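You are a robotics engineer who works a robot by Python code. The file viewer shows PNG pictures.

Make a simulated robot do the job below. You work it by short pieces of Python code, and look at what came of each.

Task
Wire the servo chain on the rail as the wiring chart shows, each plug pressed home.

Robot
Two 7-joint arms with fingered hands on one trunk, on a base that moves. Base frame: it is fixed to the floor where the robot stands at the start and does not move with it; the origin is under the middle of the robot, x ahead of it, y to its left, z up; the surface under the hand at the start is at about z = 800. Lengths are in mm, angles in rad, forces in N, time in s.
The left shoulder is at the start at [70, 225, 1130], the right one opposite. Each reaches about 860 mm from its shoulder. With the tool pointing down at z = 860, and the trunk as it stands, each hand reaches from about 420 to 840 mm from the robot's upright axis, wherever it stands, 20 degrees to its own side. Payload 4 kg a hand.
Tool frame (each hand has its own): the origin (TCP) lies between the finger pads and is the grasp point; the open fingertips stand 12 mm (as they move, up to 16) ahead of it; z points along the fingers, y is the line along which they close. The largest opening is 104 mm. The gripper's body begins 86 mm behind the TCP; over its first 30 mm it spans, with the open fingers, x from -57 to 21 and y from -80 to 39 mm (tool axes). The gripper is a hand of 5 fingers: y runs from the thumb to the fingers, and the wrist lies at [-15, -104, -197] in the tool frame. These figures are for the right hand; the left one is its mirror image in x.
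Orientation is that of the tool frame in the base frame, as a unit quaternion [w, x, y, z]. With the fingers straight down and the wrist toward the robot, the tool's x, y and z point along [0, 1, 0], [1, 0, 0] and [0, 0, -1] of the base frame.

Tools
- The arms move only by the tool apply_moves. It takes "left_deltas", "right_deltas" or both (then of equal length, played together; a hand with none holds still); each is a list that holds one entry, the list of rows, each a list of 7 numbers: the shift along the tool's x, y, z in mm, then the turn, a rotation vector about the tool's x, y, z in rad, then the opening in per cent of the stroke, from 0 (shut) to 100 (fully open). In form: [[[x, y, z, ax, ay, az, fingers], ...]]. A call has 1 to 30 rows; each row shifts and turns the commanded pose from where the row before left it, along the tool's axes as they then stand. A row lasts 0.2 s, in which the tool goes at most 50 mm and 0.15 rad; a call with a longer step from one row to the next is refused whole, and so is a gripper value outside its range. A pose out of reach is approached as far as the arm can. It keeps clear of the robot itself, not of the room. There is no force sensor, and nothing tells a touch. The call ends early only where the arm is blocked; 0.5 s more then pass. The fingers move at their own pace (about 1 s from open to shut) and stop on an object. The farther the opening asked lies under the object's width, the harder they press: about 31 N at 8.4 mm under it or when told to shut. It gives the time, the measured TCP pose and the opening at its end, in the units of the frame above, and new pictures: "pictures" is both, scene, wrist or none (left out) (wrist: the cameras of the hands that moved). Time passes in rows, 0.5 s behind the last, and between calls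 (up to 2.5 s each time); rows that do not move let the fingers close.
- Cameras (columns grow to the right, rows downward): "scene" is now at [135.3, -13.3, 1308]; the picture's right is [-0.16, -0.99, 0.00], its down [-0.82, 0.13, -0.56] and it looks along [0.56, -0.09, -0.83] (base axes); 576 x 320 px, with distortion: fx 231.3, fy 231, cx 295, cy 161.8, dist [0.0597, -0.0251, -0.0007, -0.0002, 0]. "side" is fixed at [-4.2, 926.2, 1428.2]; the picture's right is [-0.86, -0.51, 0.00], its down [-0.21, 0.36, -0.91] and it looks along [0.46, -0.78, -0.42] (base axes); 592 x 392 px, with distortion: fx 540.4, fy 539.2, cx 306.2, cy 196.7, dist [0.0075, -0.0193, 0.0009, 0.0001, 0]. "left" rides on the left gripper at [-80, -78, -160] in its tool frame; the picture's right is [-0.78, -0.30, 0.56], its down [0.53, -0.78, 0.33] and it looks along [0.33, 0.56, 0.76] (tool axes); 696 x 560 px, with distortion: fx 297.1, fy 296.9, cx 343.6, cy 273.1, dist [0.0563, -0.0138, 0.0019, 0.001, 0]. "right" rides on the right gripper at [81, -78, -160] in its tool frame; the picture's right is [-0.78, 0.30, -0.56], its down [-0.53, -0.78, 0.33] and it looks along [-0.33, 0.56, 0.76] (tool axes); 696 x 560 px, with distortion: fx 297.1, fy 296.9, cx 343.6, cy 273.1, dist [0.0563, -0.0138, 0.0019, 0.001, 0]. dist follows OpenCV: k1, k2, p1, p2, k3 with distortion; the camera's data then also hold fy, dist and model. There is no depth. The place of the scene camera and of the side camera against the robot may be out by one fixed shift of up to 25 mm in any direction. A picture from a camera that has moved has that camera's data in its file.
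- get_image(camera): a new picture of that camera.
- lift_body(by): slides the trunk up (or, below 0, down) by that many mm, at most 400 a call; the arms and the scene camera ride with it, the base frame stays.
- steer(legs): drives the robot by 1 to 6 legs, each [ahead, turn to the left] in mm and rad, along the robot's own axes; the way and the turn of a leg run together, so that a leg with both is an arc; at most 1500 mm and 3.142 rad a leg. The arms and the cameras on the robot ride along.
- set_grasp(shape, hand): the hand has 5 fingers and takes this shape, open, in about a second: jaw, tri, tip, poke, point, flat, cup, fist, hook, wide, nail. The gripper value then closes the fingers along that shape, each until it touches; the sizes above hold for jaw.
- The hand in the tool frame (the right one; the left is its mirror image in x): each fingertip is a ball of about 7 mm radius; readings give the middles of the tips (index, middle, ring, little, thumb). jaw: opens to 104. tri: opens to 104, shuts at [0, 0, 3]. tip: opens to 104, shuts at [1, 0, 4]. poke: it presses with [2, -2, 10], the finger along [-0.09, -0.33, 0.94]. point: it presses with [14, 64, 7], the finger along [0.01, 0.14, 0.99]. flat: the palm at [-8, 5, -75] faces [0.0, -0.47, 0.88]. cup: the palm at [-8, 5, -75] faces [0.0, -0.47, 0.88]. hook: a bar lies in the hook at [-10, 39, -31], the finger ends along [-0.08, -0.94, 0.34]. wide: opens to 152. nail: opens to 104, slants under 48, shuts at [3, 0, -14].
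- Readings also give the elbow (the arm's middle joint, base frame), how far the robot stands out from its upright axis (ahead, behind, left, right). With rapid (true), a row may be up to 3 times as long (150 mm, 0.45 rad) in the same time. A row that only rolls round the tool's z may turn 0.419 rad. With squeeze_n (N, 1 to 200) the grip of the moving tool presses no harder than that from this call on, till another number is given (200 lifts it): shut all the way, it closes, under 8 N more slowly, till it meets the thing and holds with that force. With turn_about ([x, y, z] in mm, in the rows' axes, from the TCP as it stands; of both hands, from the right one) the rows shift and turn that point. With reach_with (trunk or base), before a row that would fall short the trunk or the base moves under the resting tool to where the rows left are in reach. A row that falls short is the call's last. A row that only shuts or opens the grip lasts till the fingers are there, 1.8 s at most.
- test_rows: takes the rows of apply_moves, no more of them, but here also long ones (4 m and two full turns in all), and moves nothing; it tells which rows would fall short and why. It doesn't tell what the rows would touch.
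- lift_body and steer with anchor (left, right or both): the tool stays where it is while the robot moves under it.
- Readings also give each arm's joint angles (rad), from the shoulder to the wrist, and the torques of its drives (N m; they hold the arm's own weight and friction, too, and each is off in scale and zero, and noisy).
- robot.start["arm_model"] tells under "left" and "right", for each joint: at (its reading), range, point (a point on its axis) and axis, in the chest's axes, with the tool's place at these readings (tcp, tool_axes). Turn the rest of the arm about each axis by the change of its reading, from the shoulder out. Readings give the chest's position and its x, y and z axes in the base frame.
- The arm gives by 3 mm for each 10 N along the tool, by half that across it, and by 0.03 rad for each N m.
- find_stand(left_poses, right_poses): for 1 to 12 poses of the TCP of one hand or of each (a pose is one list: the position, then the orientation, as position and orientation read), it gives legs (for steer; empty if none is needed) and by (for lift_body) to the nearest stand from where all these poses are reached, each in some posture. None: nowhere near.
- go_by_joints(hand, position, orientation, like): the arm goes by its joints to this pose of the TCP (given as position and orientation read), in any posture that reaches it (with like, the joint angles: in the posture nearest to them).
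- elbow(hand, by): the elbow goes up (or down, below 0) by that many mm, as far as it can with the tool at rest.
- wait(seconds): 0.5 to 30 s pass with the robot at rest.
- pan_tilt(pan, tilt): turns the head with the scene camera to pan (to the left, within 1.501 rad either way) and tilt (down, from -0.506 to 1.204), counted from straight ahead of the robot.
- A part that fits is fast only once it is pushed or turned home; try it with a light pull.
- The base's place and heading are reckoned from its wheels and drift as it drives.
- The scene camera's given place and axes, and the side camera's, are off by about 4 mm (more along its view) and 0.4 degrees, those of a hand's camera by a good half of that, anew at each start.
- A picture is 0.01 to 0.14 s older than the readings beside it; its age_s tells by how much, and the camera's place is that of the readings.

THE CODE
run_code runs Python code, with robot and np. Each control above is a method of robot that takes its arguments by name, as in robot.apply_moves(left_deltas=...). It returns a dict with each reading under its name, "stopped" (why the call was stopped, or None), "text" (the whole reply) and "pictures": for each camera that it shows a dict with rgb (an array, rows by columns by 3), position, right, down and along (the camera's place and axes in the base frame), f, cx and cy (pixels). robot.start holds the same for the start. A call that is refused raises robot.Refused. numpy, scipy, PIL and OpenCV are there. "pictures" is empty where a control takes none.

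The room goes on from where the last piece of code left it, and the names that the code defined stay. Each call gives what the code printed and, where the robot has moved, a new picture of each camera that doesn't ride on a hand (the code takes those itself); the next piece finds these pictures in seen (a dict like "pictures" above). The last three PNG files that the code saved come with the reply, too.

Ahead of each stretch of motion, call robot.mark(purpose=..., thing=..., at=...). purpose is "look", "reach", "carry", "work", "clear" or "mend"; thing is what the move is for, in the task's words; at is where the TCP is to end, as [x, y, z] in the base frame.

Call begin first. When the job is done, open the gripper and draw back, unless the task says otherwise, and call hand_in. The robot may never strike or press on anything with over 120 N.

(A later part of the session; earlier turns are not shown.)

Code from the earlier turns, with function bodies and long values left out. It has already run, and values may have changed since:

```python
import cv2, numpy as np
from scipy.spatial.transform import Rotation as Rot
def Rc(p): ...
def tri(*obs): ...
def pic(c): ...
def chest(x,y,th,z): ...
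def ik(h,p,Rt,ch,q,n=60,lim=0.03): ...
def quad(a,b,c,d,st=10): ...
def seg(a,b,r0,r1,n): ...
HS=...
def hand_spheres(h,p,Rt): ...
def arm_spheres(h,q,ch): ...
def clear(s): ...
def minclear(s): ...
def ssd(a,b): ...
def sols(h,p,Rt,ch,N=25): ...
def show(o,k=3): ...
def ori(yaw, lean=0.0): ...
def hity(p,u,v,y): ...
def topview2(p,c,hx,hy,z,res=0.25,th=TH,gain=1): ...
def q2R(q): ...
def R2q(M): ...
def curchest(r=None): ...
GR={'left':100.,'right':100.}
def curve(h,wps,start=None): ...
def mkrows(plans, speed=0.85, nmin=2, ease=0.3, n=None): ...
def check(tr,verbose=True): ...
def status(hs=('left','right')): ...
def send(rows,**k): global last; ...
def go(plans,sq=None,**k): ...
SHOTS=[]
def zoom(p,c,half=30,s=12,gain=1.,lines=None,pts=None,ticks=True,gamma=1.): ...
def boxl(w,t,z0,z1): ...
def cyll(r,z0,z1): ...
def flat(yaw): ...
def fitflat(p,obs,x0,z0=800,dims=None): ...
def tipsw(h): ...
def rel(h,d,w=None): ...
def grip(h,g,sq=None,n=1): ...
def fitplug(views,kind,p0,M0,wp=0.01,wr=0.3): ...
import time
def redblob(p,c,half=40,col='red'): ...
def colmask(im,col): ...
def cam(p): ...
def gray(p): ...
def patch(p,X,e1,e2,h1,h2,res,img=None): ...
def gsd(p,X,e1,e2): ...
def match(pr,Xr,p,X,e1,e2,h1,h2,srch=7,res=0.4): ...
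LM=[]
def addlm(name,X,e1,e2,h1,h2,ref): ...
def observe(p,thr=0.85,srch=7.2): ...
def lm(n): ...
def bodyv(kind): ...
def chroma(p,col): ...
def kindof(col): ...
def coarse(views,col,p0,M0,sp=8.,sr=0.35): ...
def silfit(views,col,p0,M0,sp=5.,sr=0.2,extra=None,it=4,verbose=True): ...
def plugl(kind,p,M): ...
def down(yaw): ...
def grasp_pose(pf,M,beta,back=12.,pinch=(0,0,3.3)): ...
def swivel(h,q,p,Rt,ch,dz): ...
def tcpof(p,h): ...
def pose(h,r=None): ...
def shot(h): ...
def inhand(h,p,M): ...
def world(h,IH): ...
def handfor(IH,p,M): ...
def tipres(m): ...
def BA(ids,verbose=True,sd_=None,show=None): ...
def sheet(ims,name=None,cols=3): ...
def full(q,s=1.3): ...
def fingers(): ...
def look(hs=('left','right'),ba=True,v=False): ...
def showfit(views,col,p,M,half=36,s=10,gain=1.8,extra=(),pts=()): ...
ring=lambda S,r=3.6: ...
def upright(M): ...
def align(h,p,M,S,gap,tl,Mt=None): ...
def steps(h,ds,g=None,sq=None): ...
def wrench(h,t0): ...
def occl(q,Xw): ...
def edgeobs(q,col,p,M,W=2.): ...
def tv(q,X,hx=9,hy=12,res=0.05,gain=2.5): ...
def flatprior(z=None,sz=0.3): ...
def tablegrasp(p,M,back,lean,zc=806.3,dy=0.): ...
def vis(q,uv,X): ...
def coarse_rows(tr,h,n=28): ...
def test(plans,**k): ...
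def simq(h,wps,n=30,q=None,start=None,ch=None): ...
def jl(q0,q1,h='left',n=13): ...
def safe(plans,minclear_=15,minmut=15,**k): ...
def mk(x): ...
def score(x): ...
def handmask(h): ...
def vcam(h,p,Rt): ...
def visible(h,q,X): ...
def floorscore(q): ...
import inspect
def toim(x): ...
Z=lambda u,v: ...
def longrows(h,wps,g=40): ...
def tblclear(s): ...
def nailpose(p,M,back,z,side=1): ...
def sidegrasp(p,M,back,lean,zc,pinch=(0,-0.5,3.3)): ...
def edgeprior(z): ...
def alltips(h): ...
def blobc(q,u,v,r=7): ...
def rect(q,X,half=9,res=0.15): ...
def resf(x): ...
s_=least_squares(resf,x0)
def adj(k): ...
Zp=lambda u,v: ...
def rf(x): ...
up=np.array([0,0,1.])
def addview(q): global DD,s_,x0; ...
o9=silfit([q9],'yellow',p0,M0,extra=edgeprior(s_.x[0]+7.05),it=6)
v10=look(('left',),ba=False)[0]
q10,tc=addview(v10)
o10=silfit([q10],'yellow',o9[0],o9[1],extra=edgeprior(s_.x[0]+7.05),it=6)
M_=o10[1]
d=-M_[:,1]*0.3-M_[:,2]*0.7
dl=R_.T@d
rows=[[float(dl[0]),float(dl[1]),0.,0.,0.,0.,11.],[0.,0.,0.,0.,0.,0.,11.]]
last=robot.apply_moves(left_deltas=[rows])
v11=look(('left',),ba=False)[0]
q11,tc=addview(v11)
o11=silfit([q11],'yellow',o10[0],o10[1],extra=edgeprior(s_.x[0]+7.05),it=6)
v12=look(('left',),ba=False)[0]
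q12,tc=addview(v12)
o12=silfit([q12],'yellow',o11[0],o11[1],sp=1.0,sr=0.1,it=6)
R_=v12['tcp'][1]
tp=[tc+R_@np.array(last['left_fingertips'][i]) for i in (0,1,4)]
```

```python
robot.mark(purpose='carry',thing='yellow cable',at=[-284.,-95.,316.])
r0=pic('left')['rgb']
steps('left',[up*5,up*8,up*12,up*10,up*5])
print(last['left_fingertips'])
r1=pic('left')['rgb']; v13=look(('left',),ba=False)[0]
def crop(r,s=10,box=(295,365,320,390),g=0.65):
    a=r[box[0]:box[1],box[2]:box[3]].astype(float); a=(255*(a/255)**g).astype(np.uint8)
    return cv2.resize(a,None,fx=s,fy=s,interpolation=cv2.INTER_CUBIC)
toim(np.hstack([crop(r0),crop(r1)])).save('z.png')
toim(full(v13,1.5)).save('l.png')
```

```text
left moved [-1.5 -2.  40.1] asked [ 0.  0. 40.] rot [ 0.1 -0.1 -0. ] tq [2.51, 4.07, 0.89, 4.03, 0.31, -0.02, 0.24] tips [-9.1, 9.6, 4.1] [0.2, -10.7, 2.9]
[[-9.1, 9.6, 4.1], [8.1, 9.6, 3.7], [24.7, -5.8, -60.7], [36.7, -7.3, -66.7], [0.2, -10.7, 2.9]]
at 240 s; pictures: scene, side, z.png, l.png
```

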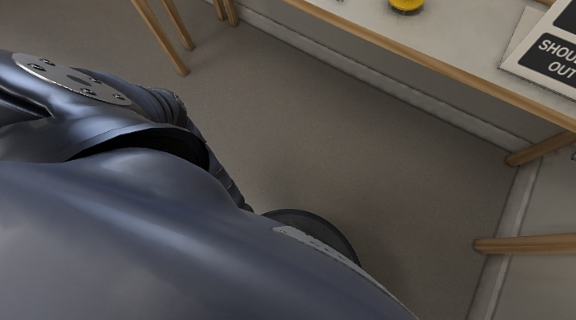

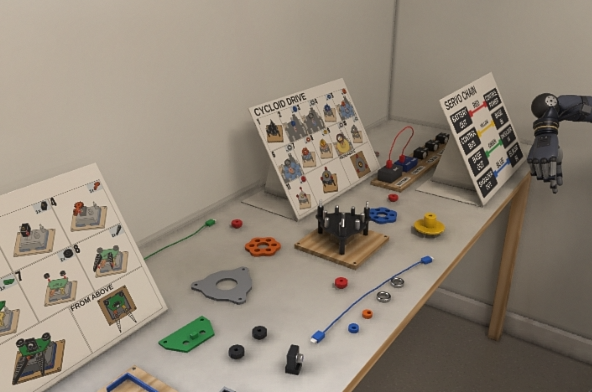

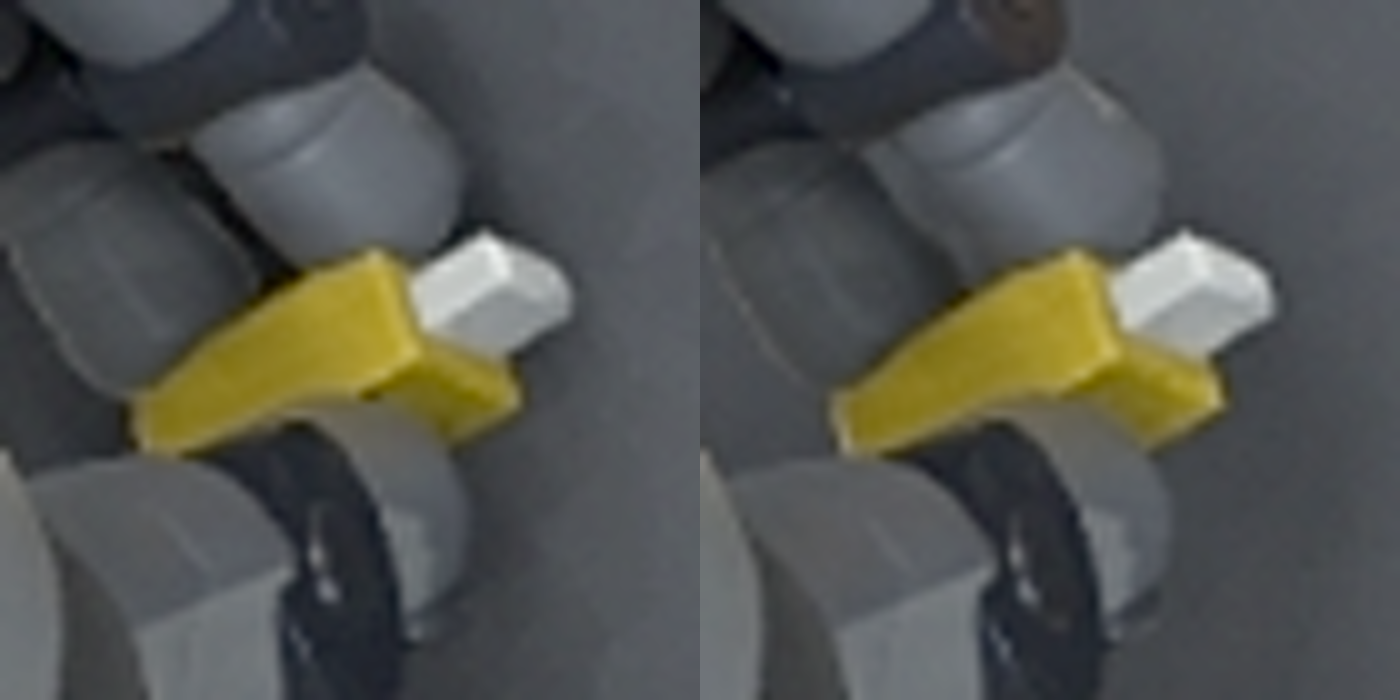

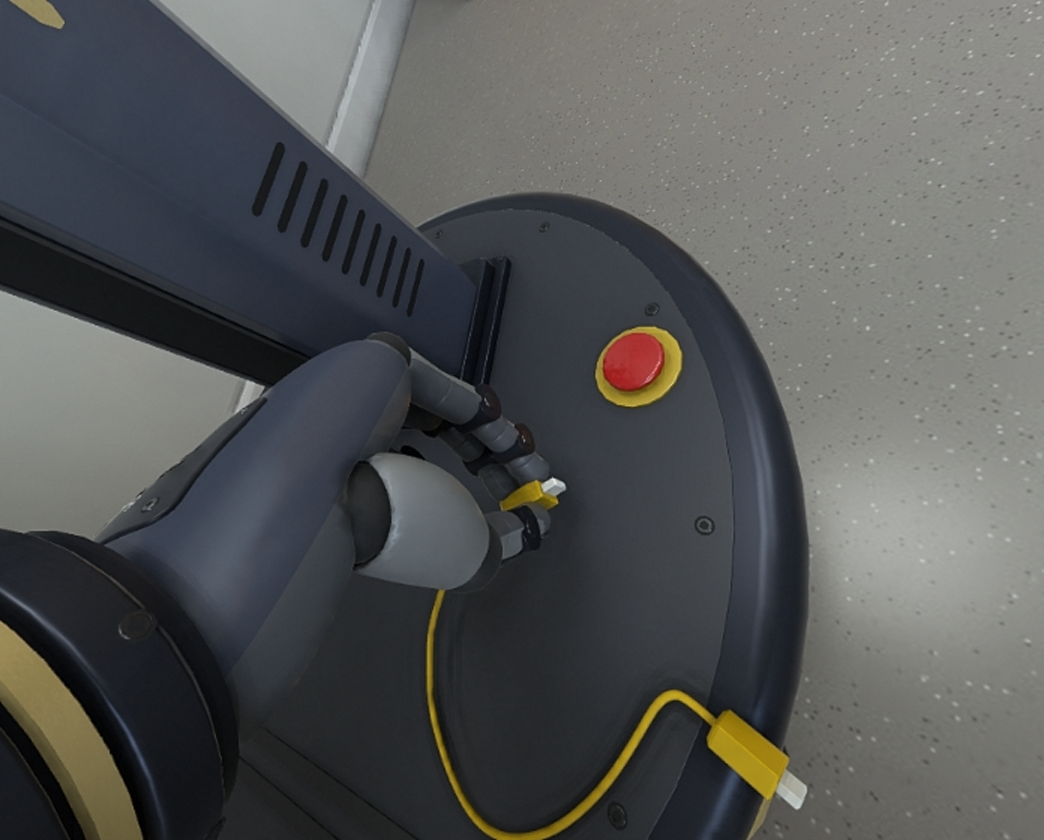

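```python
robot.mark(purpose='carry',thing='yellow cable',at=[-285.,-97.,648.])
last=robot.lift_body(by=332)
print(last['stopped'],last['chest position'],last['left_fingertips'],last['clock'])
r2=pic('left')['rgb']; v14=look(('left',),ba=False)[0]
toim(np.hstack([crop(r1),crop(r2)])).save('z.png')
toim(full(v14,1.5)).save('l.png'); status()
```

```text
None [-301.6, -263.4, 1320.9] [[-8.8, 9.1, 4.0], [9.0, 10.2, 4.5], [24.7, -5.8, -60.7], [36.7, -7.3, -66.7], [0.2, -10.7, 2.9]] 244.3
left [-283.5, -96.4, 648.3] open 4.3 q [0.433, 0.656, -2.124, 1.593, 1.026, -0.463, -1.424] elb [-89.8, 130.7, 1068.7]
right [102.3, -540.5, 1176.2] open 46.2 q [1.653, 1.049, -1.578, 1.662, 2.34, -1.515, -0.845] elb [-100.6, -787.0, 1333.7]
at 245 s; pictures: scene, side, z.png, l.png
```

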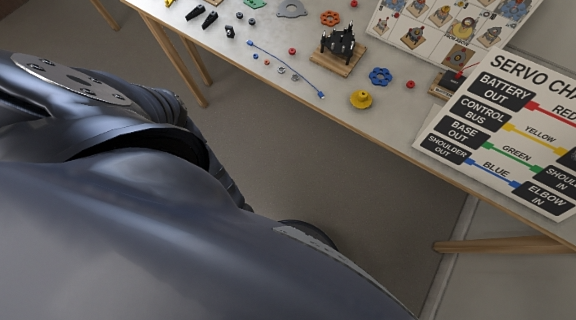

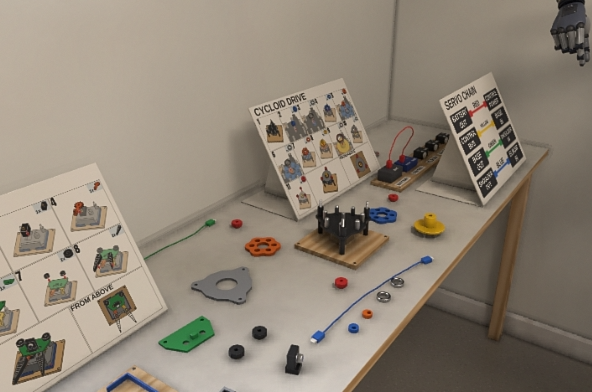

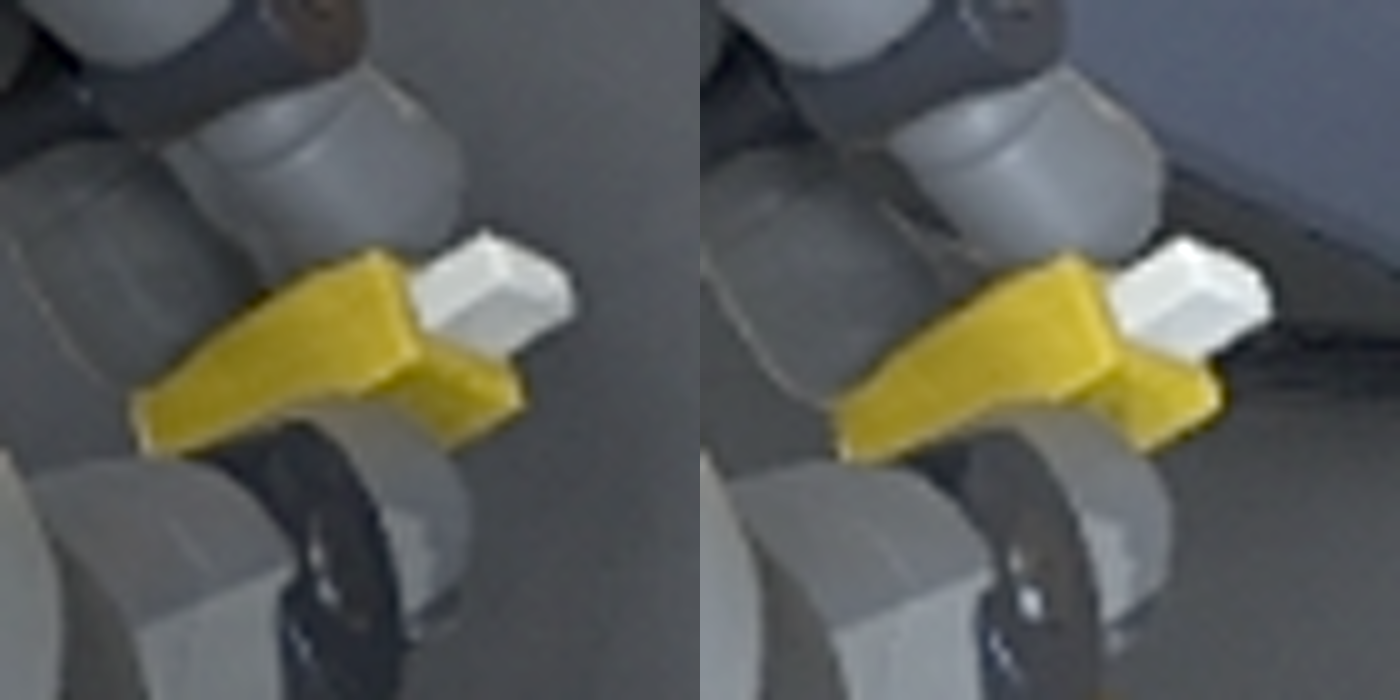

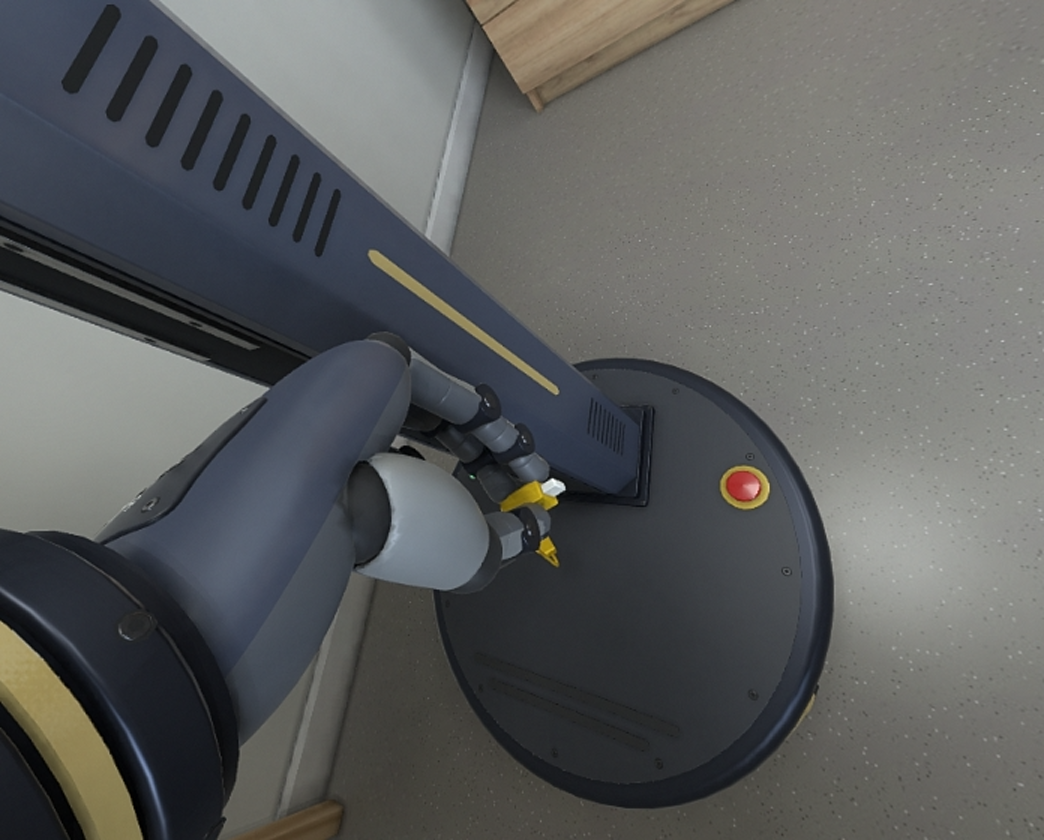

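```python
ch=curchest(); cp,cR=ch
def W2(rel_,z): 
    v=cp+cR@np.array([rel_[0],rel_[1],0]); v[2]=z; return v
rng=np.random.default_rng(1); res=[]; t0=time.time()
while time.time()-t0<40:
    yaw=rng.uniform(-65,0); ln=rng.uniform(15,50); xe=rng.uniform(380,440); ye=rng.uniform(-50,10); ze=rng.uniform(1295,1320)
    pe=W2((xe,ye),ze)
    pm=W2((rng.uniform(220,370),rng.uniform(20,200)),rng.uniform(850,1000)); f=rng.uniform(0.3,0.65)
    Wp=[(pm,ori(-150+(yaw+150)*f,ln*rng.uniform(0.3,0.9))),(pe,ori(yaw,ln))]
    e,mg,Q,L_=simq('left',Wp)
    if e<0.005: res.append((mg,L_,yaw,ln,Q[:,1].max(),Wp,Q[-1],np.abs(np.diff(Q,axis=0)).max()))
print(len(res))
res.sort(key=lambda r:r[1]-8*min(r[0],0.4)-0.03*r[2])
for r_ in res[:10]: print(np.round(r_[:5],2),[np.round(cR.T@(w[0]-cp)) for w in r_[5]],np.round(r_[6],2),round(r_[7],2))
```

```text
676
[  0.4  15.9 -42.9  49.9   0.9] [array([ 221.,  111., -342.]), array([389., -13.,  -8.])] [ 1.8  0.8 -1.4  2.   2.2 -0.8  0.7] 0.13
[  0.4  15.6 -52.1  47.4   0.9] [array([ 256.,   81., -334.]), array([389.,  -2., -24.])] [ 1.6  0.8 -1.3  2.   2.2 -0.9  0.5] 0.08
[  0.4  16.1 -40.2  38.6   0.8] [array([ 284.,   42., -326.]), array([392., -29., -12.])] [ 1.8  0.7 -1.4  2.1  1.9 -0.9  0.9] 0.12
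[  0.4  16.2 -38.3  41.    0.8] [array([ 243.,   39., -343.]), array([412.,   8.,  -4.])] [ 1.7  0.8 -1.3  2.   2.  -0.9  0.8] 0.1
[  0.4  16.4 -28.4  43.8   0.9] [array([ 272.,   20., -337.]), array([427.,  -3., -10.])] [ 1.7  0.8 -1.4  2.1  1.8 -0.9  1.1] 0.12
[  0.4  15.7 -54.9  48.9   0.9] [array([ 244.,  132., -347.]), array([384.,  -5., -24.])] [ 1.8  0.8 -1.5  1.9  2.4 -0.9  0.3] 0.1
[  0.4  16.3 -35.4  47.8   1. ] [array([ 229.,  153., -394.]), array([402., -17., -26.])] [ 1.9  0.8 -1.6  2.1  2.  -0.6  0.9] 0.19
[  0.4  16.2 -40.   46.5   0.9] [array([ 253.,   91., -357.]), array([397.,   4.,  -2.])] [ 1.8  0.9 -1.4  2.   2.1 -0.8  0.7] 0.14
[  0.4  16.1 -45.6  36.1   0.8] [array([ 262.,  104., -385.]), array([381., -46., -21.])] [ 1.9  0.7 -1.5  2.   2.  -0.8  0.8] 0.15
[  0.4  16.1 -44.2  42.4   0.8] [array([ 235.,   50., -394.]), array([425.,   5., -16.])] [ 1.7  0.8 -1.3  1.9  2.1 -1.   0.6] 0.11
at 245 s; pictures: none, as the robot has not moved
```

```python
Wp=[(W2((272,25),985),ori(-95,28)),(W2((425,-3),1311),ori(-28,44))]
e,mg,Q,L_=simq('left',Wp); print(e,mg,L_,Q[:,1].max(),np.abs(np.diff(Q,axis=0)).max())
robot.mark(purpose='carry',thing='yellow cable',at=[559.,-351.,1311.])
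ok=safe({'left':Wp},n=29)
print(last['left_fingertips'],last['clock'])
r3=pic('left')['rgb']; v15=look(('left',),ba=False)[0]
toim(np.hstack([crop(r2),crop(r3)])).save('z.png')
toim(np.hstack([v15['rgb'],pic('right')['rgb']])).save('l.png')
```

```text
3.5071163362321036e-05 0.4001909334748648 17.096368304323683 0.8387370041215028 0.13449846770302742
rows 29 ikerr 0.0001 mutual 167
  left clear (296, 'chart', 18) low 637 q [1.66, 0.83, -1.26, 2.1, 1.73, -0.91, 1.12] elbow [  44.9  162.  1348.8]
left err [ 0.8 -0.4 -0.8] [-0.31, 0.2, -0.41]
left [121.8, -307.6, 1311.4] open 3.1 q [1.676, 0.834, -1.269, 2.082, 1.752, -0.902, 1.105] elb [43.1, 167.4, 1351.3]
[[-8.7, 9.5, 3.5], [9.0, 10.2, 4.5], [24.7, -5.8, -60.7], [36.7, -7.3, -66.7], [0.8, -11.2, 3.7]] 252.1
at 254 s; pictures: scene, side, z.png, l.png
```

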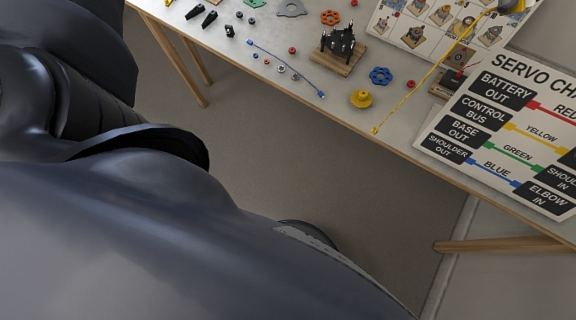

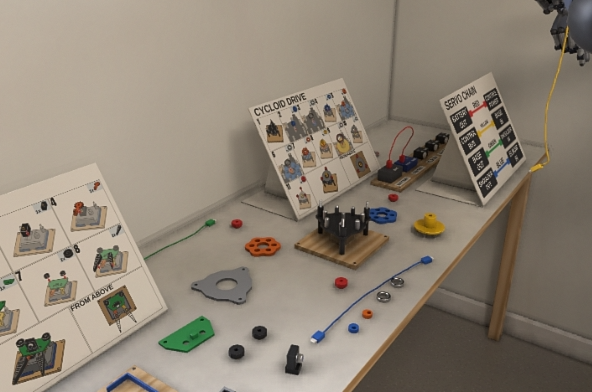

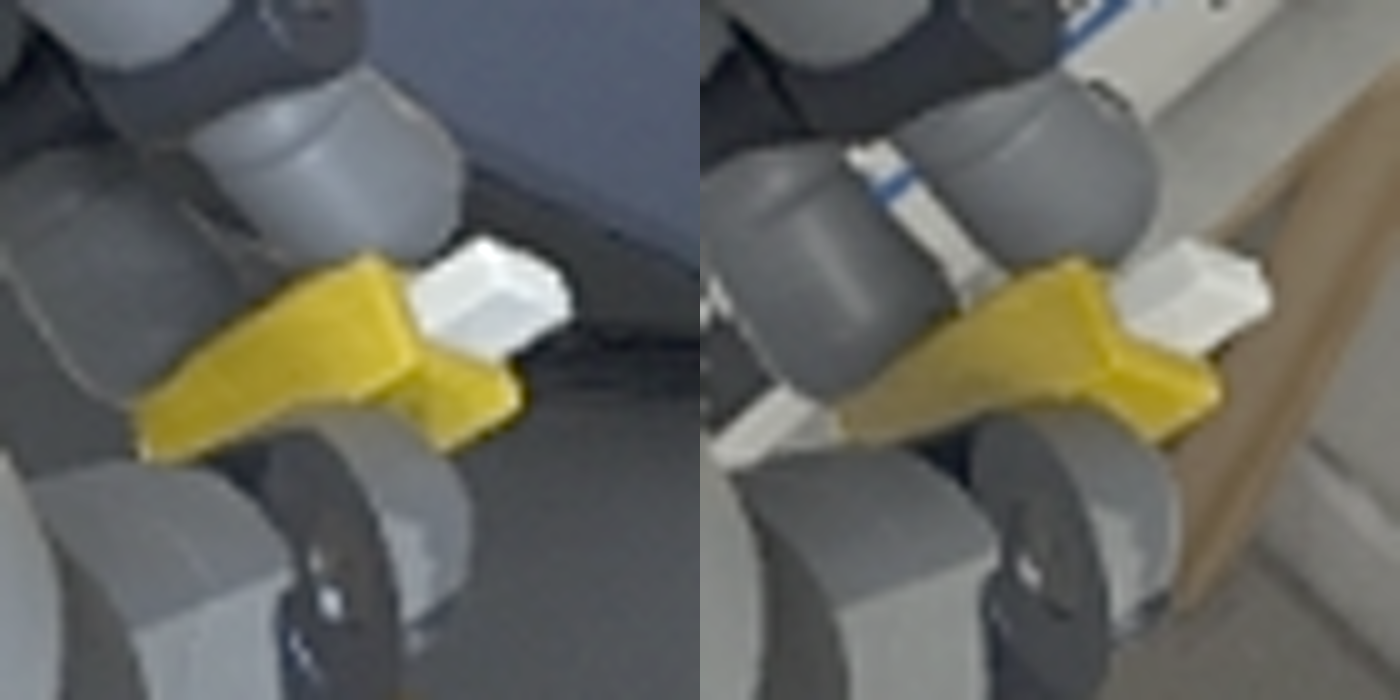

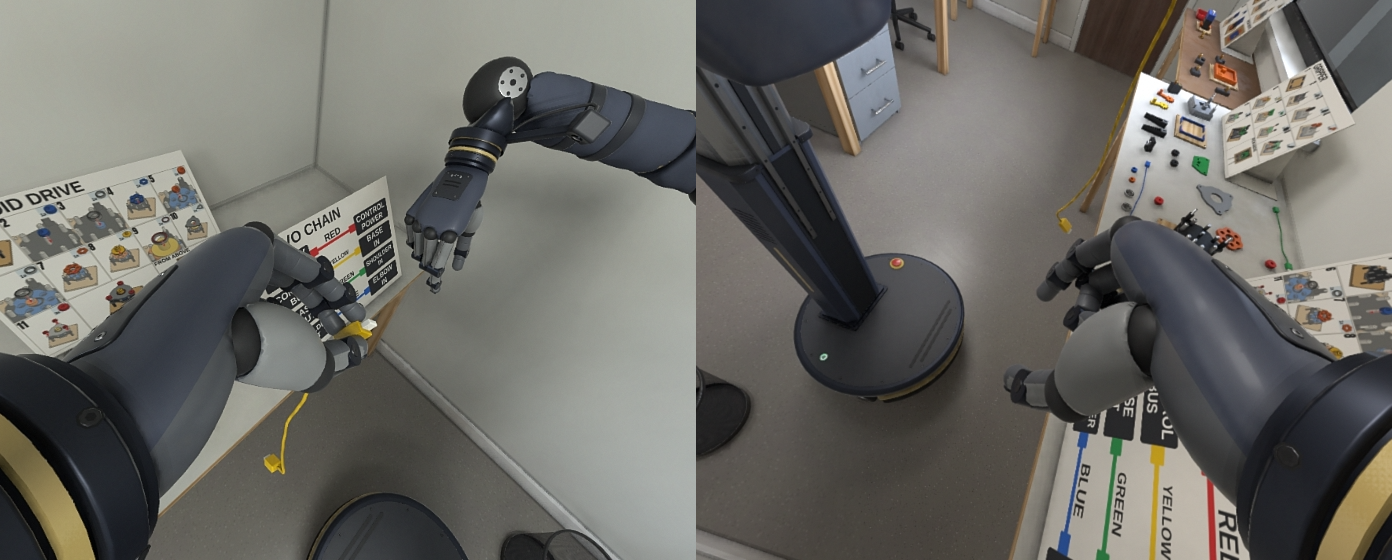

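```python
last=robot.steer(legs=[[440,0]])
print(last['stopped'],last['robot x, y, heading'],last['clock']); status()
r4=pic('left')['rgb']
toim(np.hstack([crop(r3),crop(r4)])).save('z.png')
toim(np.hstack([r4,pic('right')['rgb']])).save('l.png')
```

```text
None [136.6, -305.5, -0.099] 258.3
left [556.7, -350.6, 1311.7] open 3.8 q [1.674, 0.834, -1.269, 2.084, 1.754, -0.902, 1.103] elb [482.3, 120.8, 1348.8]
right [537.0, -581.4, 1177.3] open 46.2 q [1.658, 1.049, -1.574, 1.66, 2.344, -1.52, -0.84] elb [335.0, -832.7, 1333.5]
at 259 s; pictures: scene, side, z.png, l.png
```

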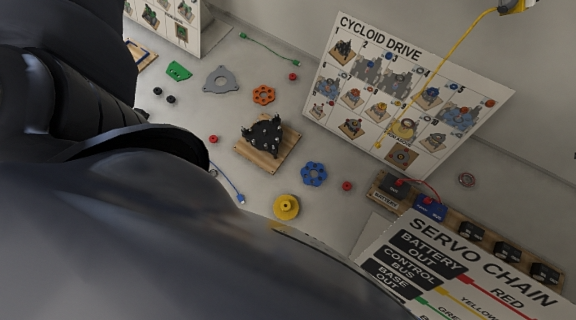

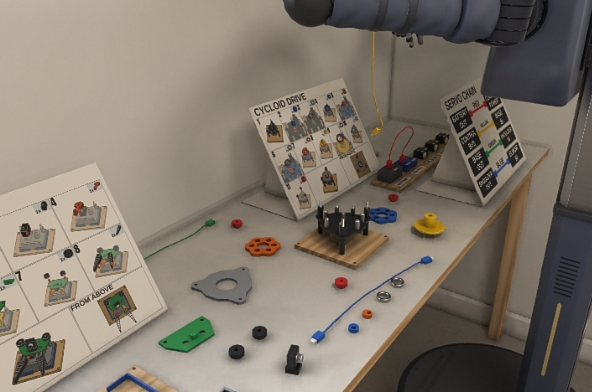

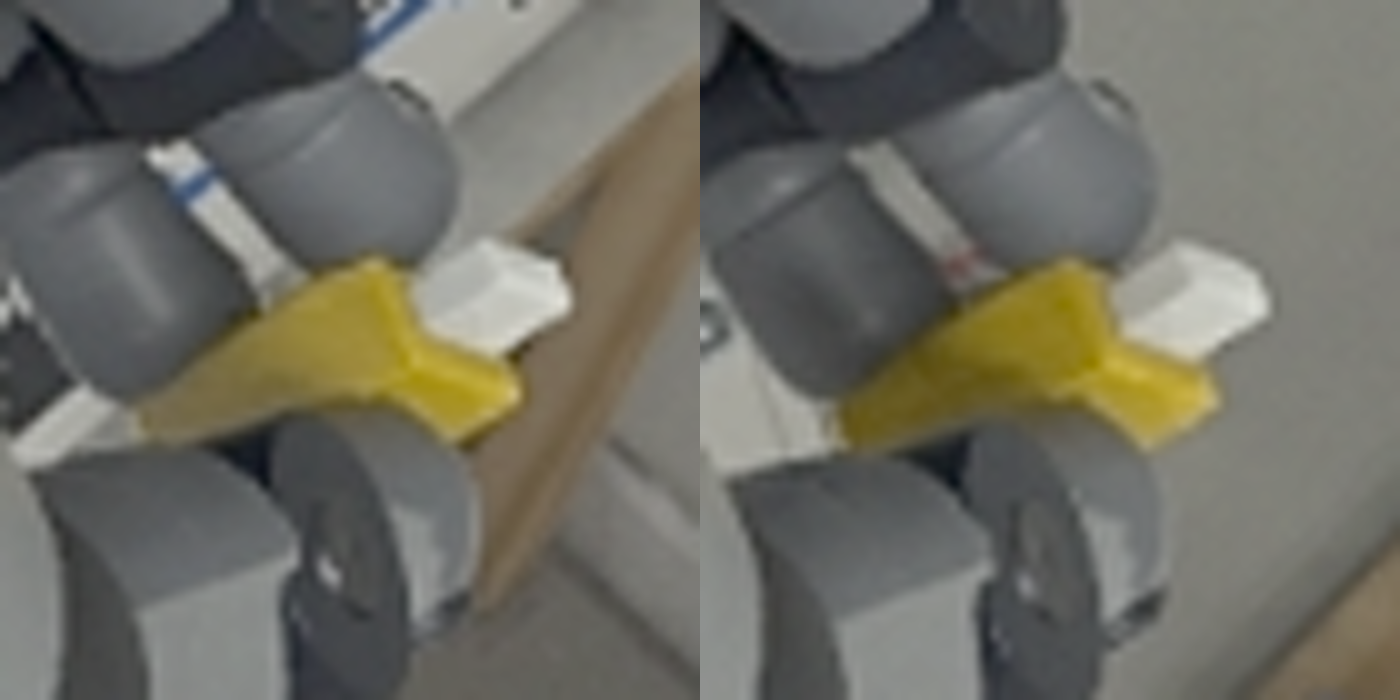

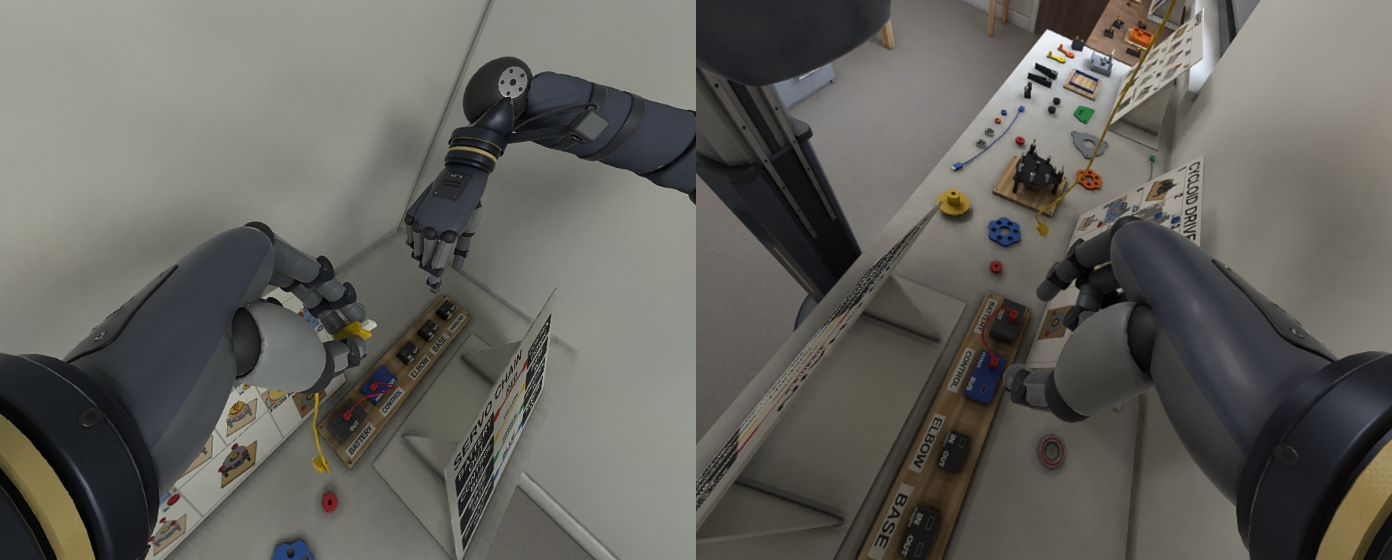

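```python
vl,vr=look(ba=False)
print(last['chest position'],last['chest axes'])
def blob(q,uv,half=25,col='yellow'):
    m=colmask(q['rgb'],col) if False else None
sd=pic('side'); sc=pic('scene')
X,e=tri((vl,322,465),(vr,345,228)); print(X,e)
sheet([zoom(q,X,half=30,s=14,gain=1.4) for q in (vl,vr)]+[zoom(q,X,half=30,s=14,gain=1.2) for q in (sd,sc)],'fit.png',cols=2)
print(LM.keys(), {k:type(v) for k,v in LM['bus'].items()} if isinstance(LM['bus'],dict) else type(LM['bus']))
print(SHOTS[60].keys())
```

```text
[131.9, -305.6, 1317.0] [[0.9954, -0.0962, 0.0016], [0.0962, 0.9954, 0.0], [-0.0016, 0.0001, 1.0]]
[ 528.8 -331.7  985.4] [6.2 6.2]
Traceback (most recent call last):
  File "code132", line 9, in <module>
    print(LM.keys(), {k:type(v) for k,v in LM['bus'].items()} if isinstance(LM['bus'],dict) else type(LM['bus']))
          ^^^^^^^
AttributeError: 'list' object has no attribute 'keys'
at 262 s; pictures: fit.png
```

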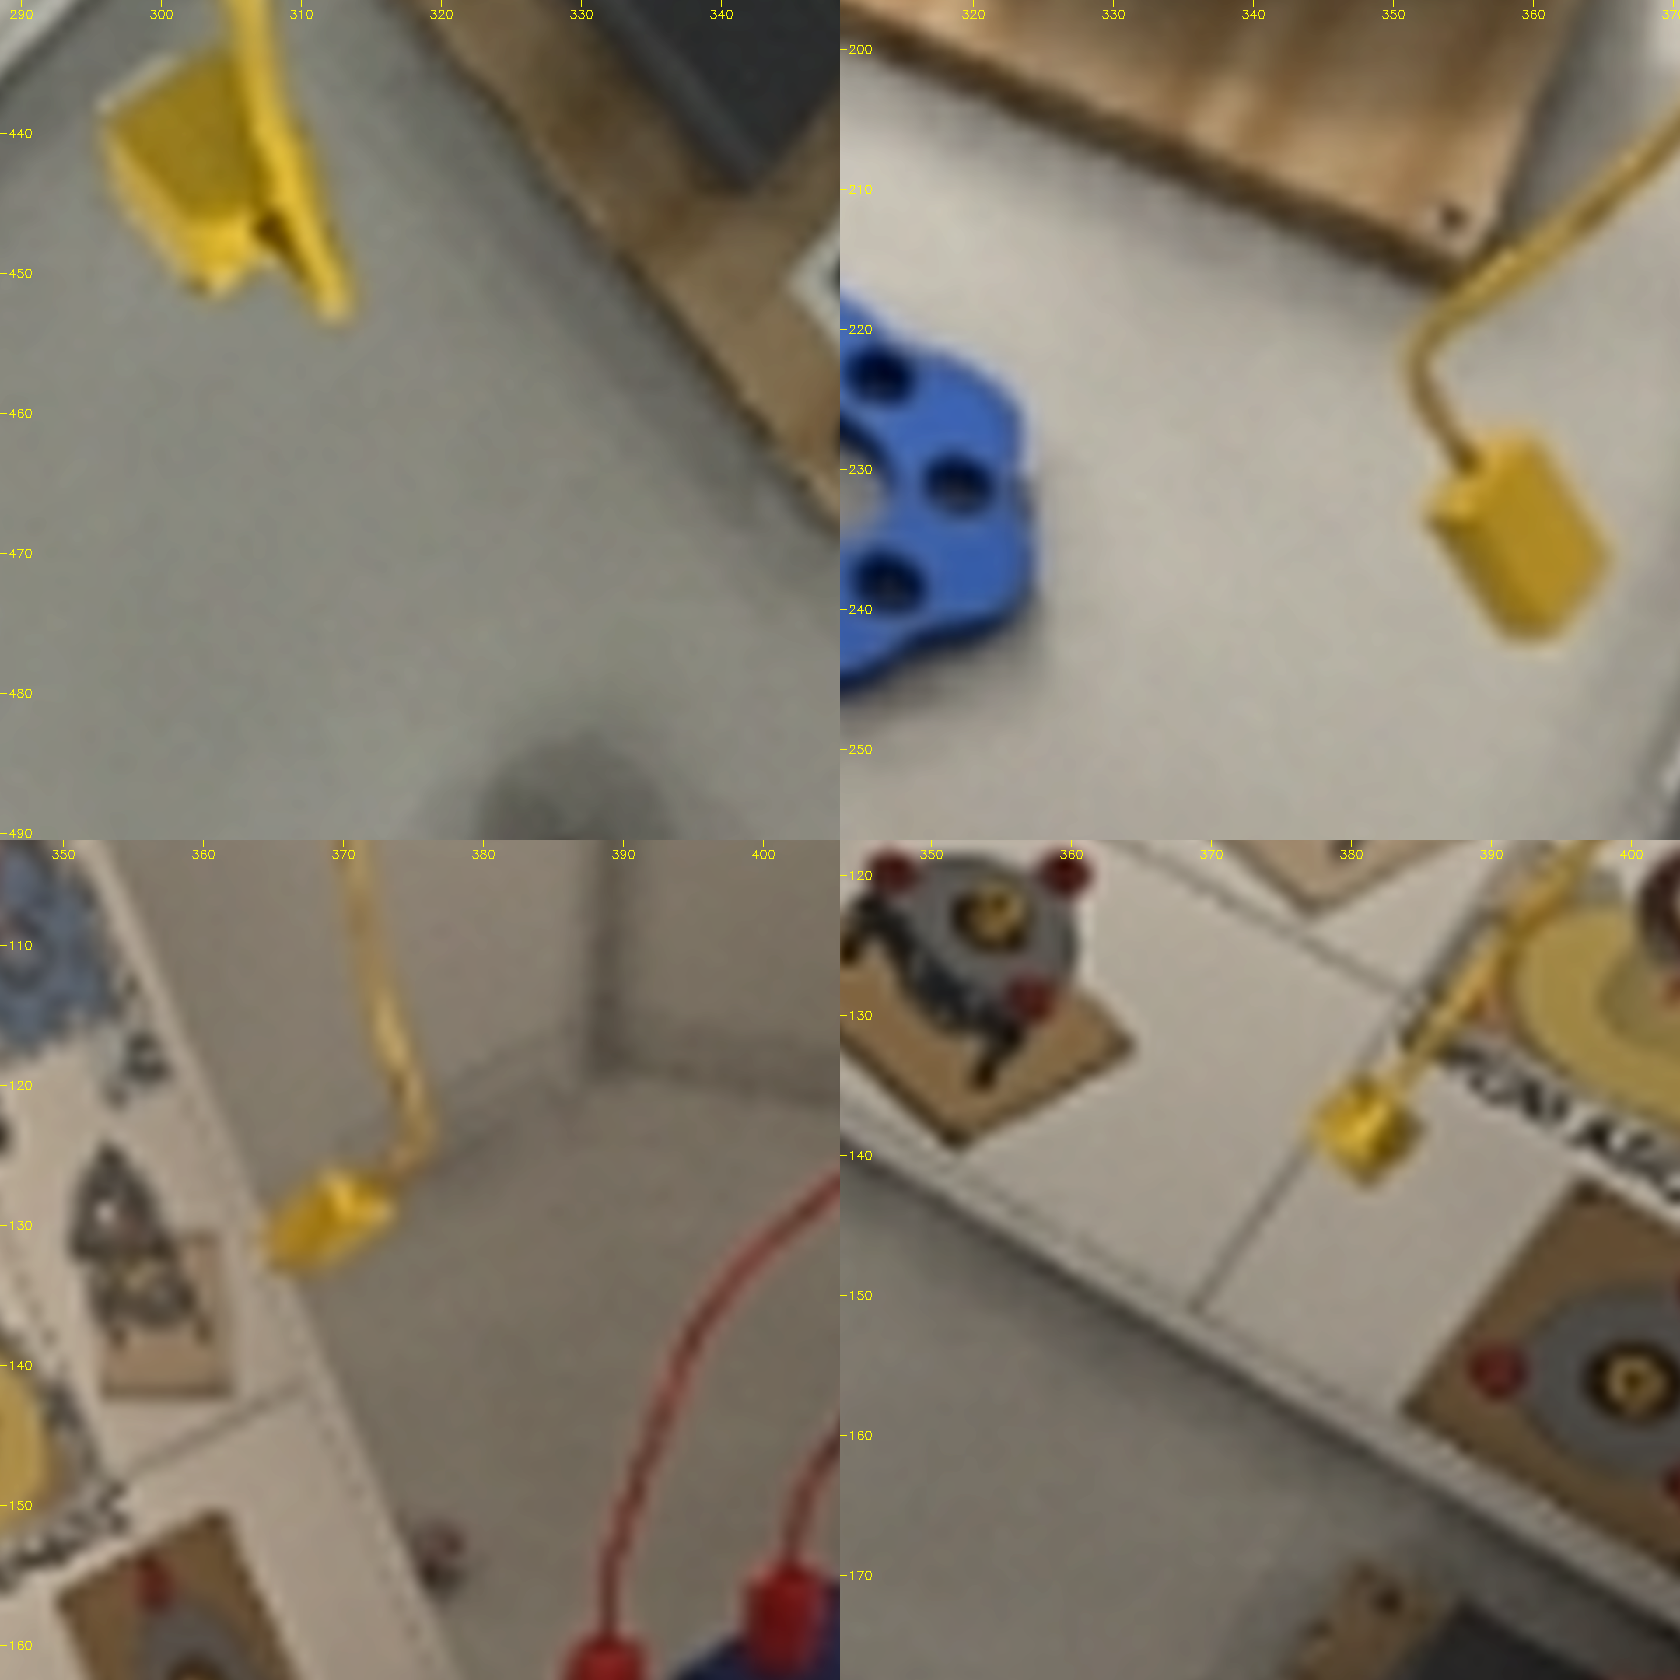

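```python
def frame_from(ax,w):
    ax=np.array(ax,float); ax/=np.linalg.norm(ax); w=np.array(w,float); w-=ax*(w@ax); w/=np.linalg.norm(w)
    return np.column_stack([w,np.cross(ax,w),ax])
Xr,e1=tri((vl,307.5,447),(vr,355.2,229.3)); Xf,e2=tri((vl,301,437.5),(vr,362.5,239.5)); print(Xr,e1,Xf,e2)
best=[]
for roll in range(0,180,30):
    M0=frame_from(Xf-Xr,[0,1,0])@Rot.from_rotvec([0,0,np.radians(roll)]).as_matrix()
    c=coarse([vl,vr],'yellow',Xr+M0[:,2]*22,M0,sp=4,sr=0.25)
    print(roll,end=' '); o=silfit([vl,vr],'yellow',c[0],c[1],sr=0.4); best.append(o)
sheet(sum([showfit([vl,vr],'yellow',o[0],o[1],half=16,s=9,gain=1.3) for o in best],[]),'fit.png',cols=6)
print(type(LM[0]), LM[0].keys() if isinstance(LM[0],dict) else None, len(LM)); print(SHOTS[60].keys())
```

```text
[ 551.8 -332.8  991.3] [0.7 0.7] [ 568.7 -337.   978.2] [0.1 0.1]
0 n [31, 35] rms 0.42 front [ 567.7 -340.4  979.4] axis [0.723, -0.439, -0.534] w [0.42, 0.892, -0.164] sd [0.14, 0.16, 0.32] [1.6 2.  1.2]
30 n [30, 33] rms 0.23 front [ 568.3 -335.4  976.6] axis [0.734, -0.1, -0.672] w [0.291, 0.94, 0.178] sd [0.12, 0.11, 0.26] [1.4 1.1 1.3]
60 n [32, 33] rms 0.24 front [ 568.3 -335.6  976.7] axis [0.737, -0.116, -0.666] w [0.3, 0.939, 0.169] sd [0.12, 0.11, 0.25] [1.4 1.1 1.3]
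90 n [28, 26] rms 0.37 front [ 565.7 -332.   975.4] axis [0.532, 0.205, -0.822] w [0.836, -0.283, 0.47] sd [0.19, 0.17, 0.37] [1.8 1.7 2.1]
120 n [30, 29] rms 0.44 front [ 565.9 -332.3  975.1] axis [0.539, 0.207, -0.817] w [0.819, -0.356, 0.45] sd [0.18, 0.16, 0.38] [1.6 1.6 1.9]
150 n [33, 29] rms 0.43 front [ 567.3 -339.5  978.2] axis [0.679, -0.39, -0.621] w [-0.312, -0.92, 0.237] sd [0.13, 0.15, 0.33] [1.6 1.7 1.3]
<class 'dict'> dict_keys(['n', 'X', 'e1', 'e2', 'h', 'ref', 'uv', 'obs']) 66
dict_keys(['position', 'right', 'down', 'along', 'f', 'cx', 'cy', 'fy', 'dist', 'model', 'age_s', 'rgb', 'hand', 'tcp', 'id', 'tips', 'fing', 'd'])
at 262 s; pictures: fit.png
```

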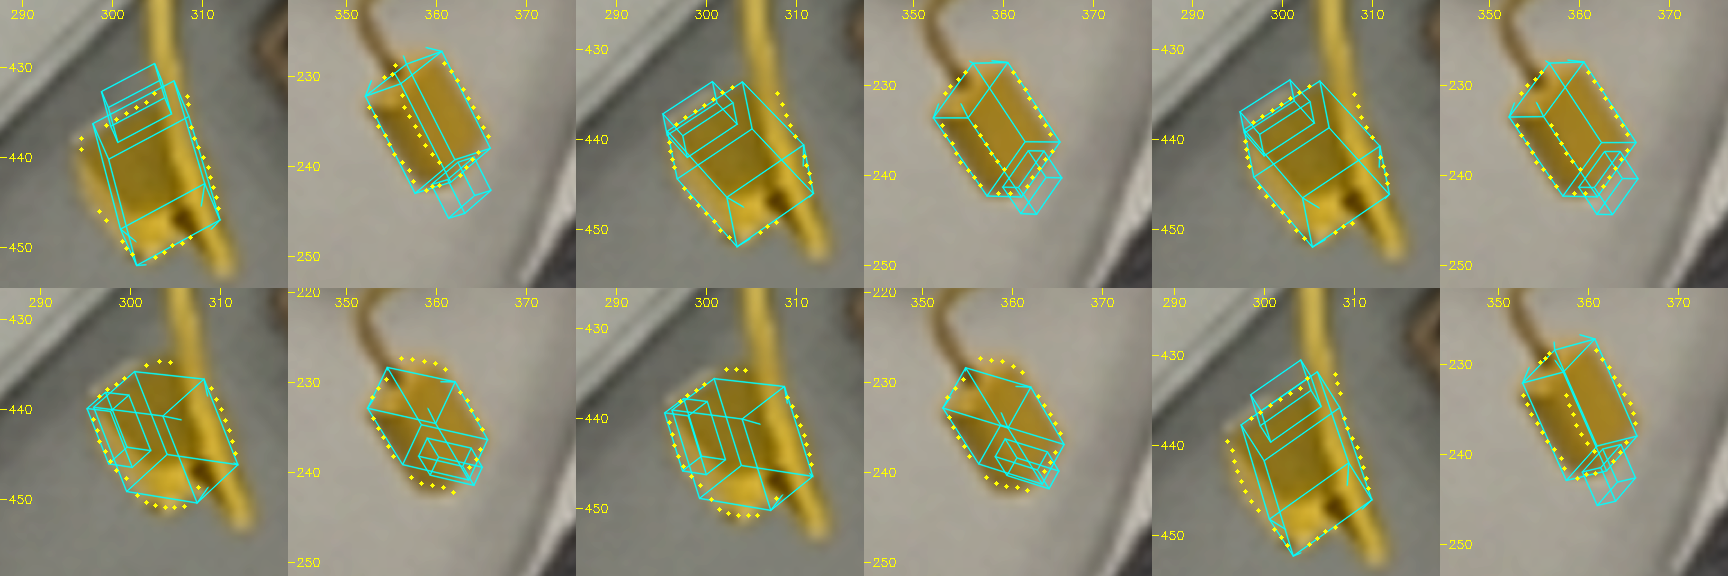

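```python
pB,MB=best[1]
def cordpts(q,rows_,col='yellow',ur=(0,696)):
    a=q['rgb'].astype(float); m=(a[...,0]+a[...,1])/2-a[...,2]
    out=[]
    for v in rows_:
        r=m[v,ur[0]:ur[1]]; u=r.argmax()
        if r[u]>45: out.append((u+ur[0],v))
    return out
Xk,e=tri((vl,312,452),(vr,351.8,222)); print('kink',Xk,e)
# cord above the kink: right-camera pixels against left-camera ray fan
cl_=cordpts(vl,range(396,450,2),ur=(290,325)); print(cl_[::4])
CP=[pB-MB[:,2]*22,Xk]
for v in (212,200,185,170,150,130):
    a=vr['rgb'].astype(float); m=(a[...,0]+a[...,1])/2-a[...,2]
    uu=int(352+(222-v)*0.62); r=m[v,uu-22:uu+25]; u=r.argmax()+uu-22
    cand=[(tri((vl,*c),(vr,u,v))) for c in cl_]; k=int(np.argmin([c[1].sum() for c in cand])); print(u,v,cand[k])
print(HS.keys() if isinstance(HS,dict) else np.array(HS).shape); print(np.round(np.array(HS['right'] if isinstance(HS,dict) else HS),0).tolist())
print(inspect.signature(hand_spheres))
pp,RR=grasp_pose(pB,MB,10); print(pp,np.round(RR,2))
```

```text
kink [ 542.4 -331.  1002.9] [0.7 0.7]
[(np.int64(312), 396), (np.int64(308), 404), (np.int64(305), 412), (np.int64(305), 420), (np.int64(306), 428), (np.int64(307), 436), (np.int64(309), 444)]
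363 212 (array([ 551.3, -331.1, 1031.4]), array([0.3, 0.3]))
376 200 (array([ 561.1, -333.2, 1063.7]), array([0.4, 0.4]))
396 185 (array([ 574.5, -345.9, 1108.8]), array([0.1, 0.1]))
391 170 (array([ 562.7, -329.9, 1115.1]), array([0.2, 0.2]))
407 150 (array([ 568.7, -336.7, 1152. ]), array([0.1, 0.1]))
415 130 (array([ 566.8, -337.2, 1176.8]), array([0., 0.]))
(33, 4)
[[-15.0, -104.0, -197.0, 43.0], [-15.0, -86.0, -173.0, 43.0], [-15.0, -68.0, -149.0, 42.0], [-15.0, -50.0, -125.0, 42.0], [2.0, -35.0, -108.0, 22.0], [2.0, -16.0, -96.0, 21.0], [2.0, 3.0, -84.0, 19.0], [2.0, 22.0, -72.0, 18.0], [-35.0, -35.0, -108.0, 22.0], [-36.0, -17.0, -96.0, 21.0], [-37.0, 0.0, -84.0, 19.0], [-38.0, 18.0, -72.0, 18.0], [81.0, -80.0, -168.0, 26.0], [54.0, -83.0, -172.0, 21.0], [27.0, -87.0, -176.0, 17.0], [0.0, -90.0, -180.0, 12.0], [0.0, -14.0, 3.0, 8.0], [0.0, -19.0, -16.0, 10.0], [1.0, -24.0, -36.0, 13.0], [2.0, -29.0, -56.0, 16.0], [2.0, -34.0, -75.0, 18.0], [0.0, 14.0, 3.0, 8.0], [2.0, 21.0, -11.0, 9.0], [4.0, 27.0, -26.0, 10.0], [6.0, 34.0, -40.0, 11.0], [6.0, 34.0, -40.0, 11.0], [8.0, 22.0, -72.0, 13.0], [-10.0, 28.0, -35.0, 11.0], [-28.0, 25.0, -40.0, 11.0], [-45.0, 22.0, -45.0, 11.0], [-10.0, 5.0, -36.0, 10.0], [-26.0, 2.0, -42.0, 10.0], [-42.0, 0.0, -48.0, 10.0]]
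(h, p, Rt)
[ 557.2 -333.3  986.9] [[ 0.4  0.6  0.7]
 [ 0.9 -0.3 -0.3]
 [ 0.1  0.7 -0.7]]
at 262 s; pictures: none, as the robot has not moved
```

```python
def gp(p,ax,y,beta,back=13.,pinch=(0.5,-0.7,3.3)):
    ax=np.array(ax,float); y=np.array(y,float); y=y-ax*(y@ax); y/=np.linalg.norm(y); x0=np.cross(y,ax); b=np.radians(beta)
    z=np.cos(b)*ax-np.sin(b)*x0; x=np.cos(b)*x0+np.sin(b)*ax; R=np.column_stack([x,y,z])
    return p-back*ax-R@np.array(pinch),R
CP=np.array([pB-MB[:,2]*22,Xk,[551.3,-331.1,1031.4],[561.1,-333.2,1063.7],[566,-335,1115],[568,-337,1177],[570,-337,1270]])
CD=np.vstack([np.linspace(CP[i],CP[i+1],12) for i in range(len(CP)-1)])
HSr=np.array(HS); body=np.r_[0:16,27:33]
for b in (-21,-10,0,5,10,15,20,30):
    p,R=gp(pB,MB[:,2],MB[:,0],b); loc=(CD-p)@R
    d=(np.linalg.norm(loc[:,None]-HSr[None,body,:3],axis=2)-HSr[body,3]).min()
    print(b,round(d,1),np.round(loc[[0,12,24,36]]).tolist())
ch=chest(132,-305.6,-0.096,1320)
for b in (0,8,15):
    for nm,S_ in (('bus',(526.1,-561.1,851)),('bin',(512.2,-728.3,854))):
        print(nm,b); show(sols('right',np.array(S_),ori(90,b),ch),2)
```

```text
-21 -15.4 [[4.0, -1.0, -5.0], [8.0, 1.0, -20.0], [-12.0, 8.0, -41.0], [-35.0, 15.0, -65.0]]
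-10 -5.1 [[2.0, -1.0, -6.0], [3.0, 1.0, -21.0], [-20.0, 8.0, -38.0], [-47.0, 15.0, -57.0]]
0 -1.1 [[0.0, -1.0, -6.0], [-1.0, 1.0, -21.0], [-27.0, 8.0, -33.0], [-57.0, 15.0, -48.0]]
5 1.8 [[-0.0, -1.0, -6.0], [-3.0, 1.0, -21.0], [-30.0, 8.0, -31.0], [-61.0, 15.0, -42.0]]
10 4.1 [[-1.0, -1.0, -6.0], [-5.0, 1.0, -20.0], [-33.0, 8.0, -28.0], [-65.0, 15.0, -37.0]]
15 5.9 [[-2.0, -1.0, -5.0], [-7.0, 1.0, -20.0], [-36.0, 8.0, -25.0], [-68.0, 15.0, -31.0]]
20 7.4 [[-3.0, -1.0, -5.0], [-9.0, 1.0, -19.0], [-38.0, 8.0, -22.0], [-71.0, 15.0, -25.0]]
30 10.0 [[-4.0, -1.0, -4.0], [-13.0, 1.0, -17.0], [-42.0, 8.0, -15.0], [-75.0, 15.0, -12.0]]
bus 0
  n 16
   (48, 'chart') 0.64 [1.18, 0.98, -1.92, 1.65, 2.07, -0.6, -1.38] [ 336.8 -815.4 1237.9]
   (45, 'chart') 0.69 [1.15, 0.98, -1.88, 1.65, -1.1, 0.62, 1.78] [ 332.9 -816.1 1233.1]
bin 0
  n 20
   (43, 'chart') 0.37 [1.27, 1.14, -2.06, 1.35, 2.49, -0.87, -1.98] [ 294.6 -841.6 1266.2]
   (43, 'chart') 0.31 [1.33, 1.13, -2.15, 1.35, 2.55, -0.85, -2.01] [ 300.7 -840.2 1272.4]
bus 8
  n 17
   (37, 'chart') 0.32 [1.39, 0.96, -2.25, 1.74, 2.24, -0.32, -1.56] [ 350.2 -815.4 1271.1]
   (28, 'chart') 0.7 [1.11, 1.04, -1.87, 1.74, 1.9, -0.48, -1.34] [ 315.  -825.4 1233.8]
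bin 8
  n 15
   (29, 'chart') 0.4 [1.19, 1.23, -1.97, 1.45, 2.47, -0.75, -2.07] [ 266.9 -850.4 1265.4]
   (29, 'chart') 0.36 [1.24, 1.22, -2.03, 1.45, 2.5, -0.74, -2.09] [ 270.5 -850.1 1269.2]
bus 15
  n 15
   (25, 'chart') 0.42 [1.29, 1.03, -2.15, 1.81, 1.94, -0.24, -1.41] [ 326.1 -826.3 1258.7]
   (16, 'chart') 0.66 [1.11, 1.08, -1.9, 1.81, 1.76, -0.34, -1.31] [ 304.  -831.1 1236.7]
bin 15
  n 18
   (6, 'chart') 0.43 [1.0, 1.29, -1.75, 1.52, 2.43, -0.66, -2.15] [ 239.7 -855.4 1258.1]
   (9, 'chart') 0.36 [1.13, 1.28, -1.91, 1.52, 2.51, -0.64, -2.2] [ 247.3 -855.3 1266.1]
at 262 s; pictures: none, as the robot has not moved
```

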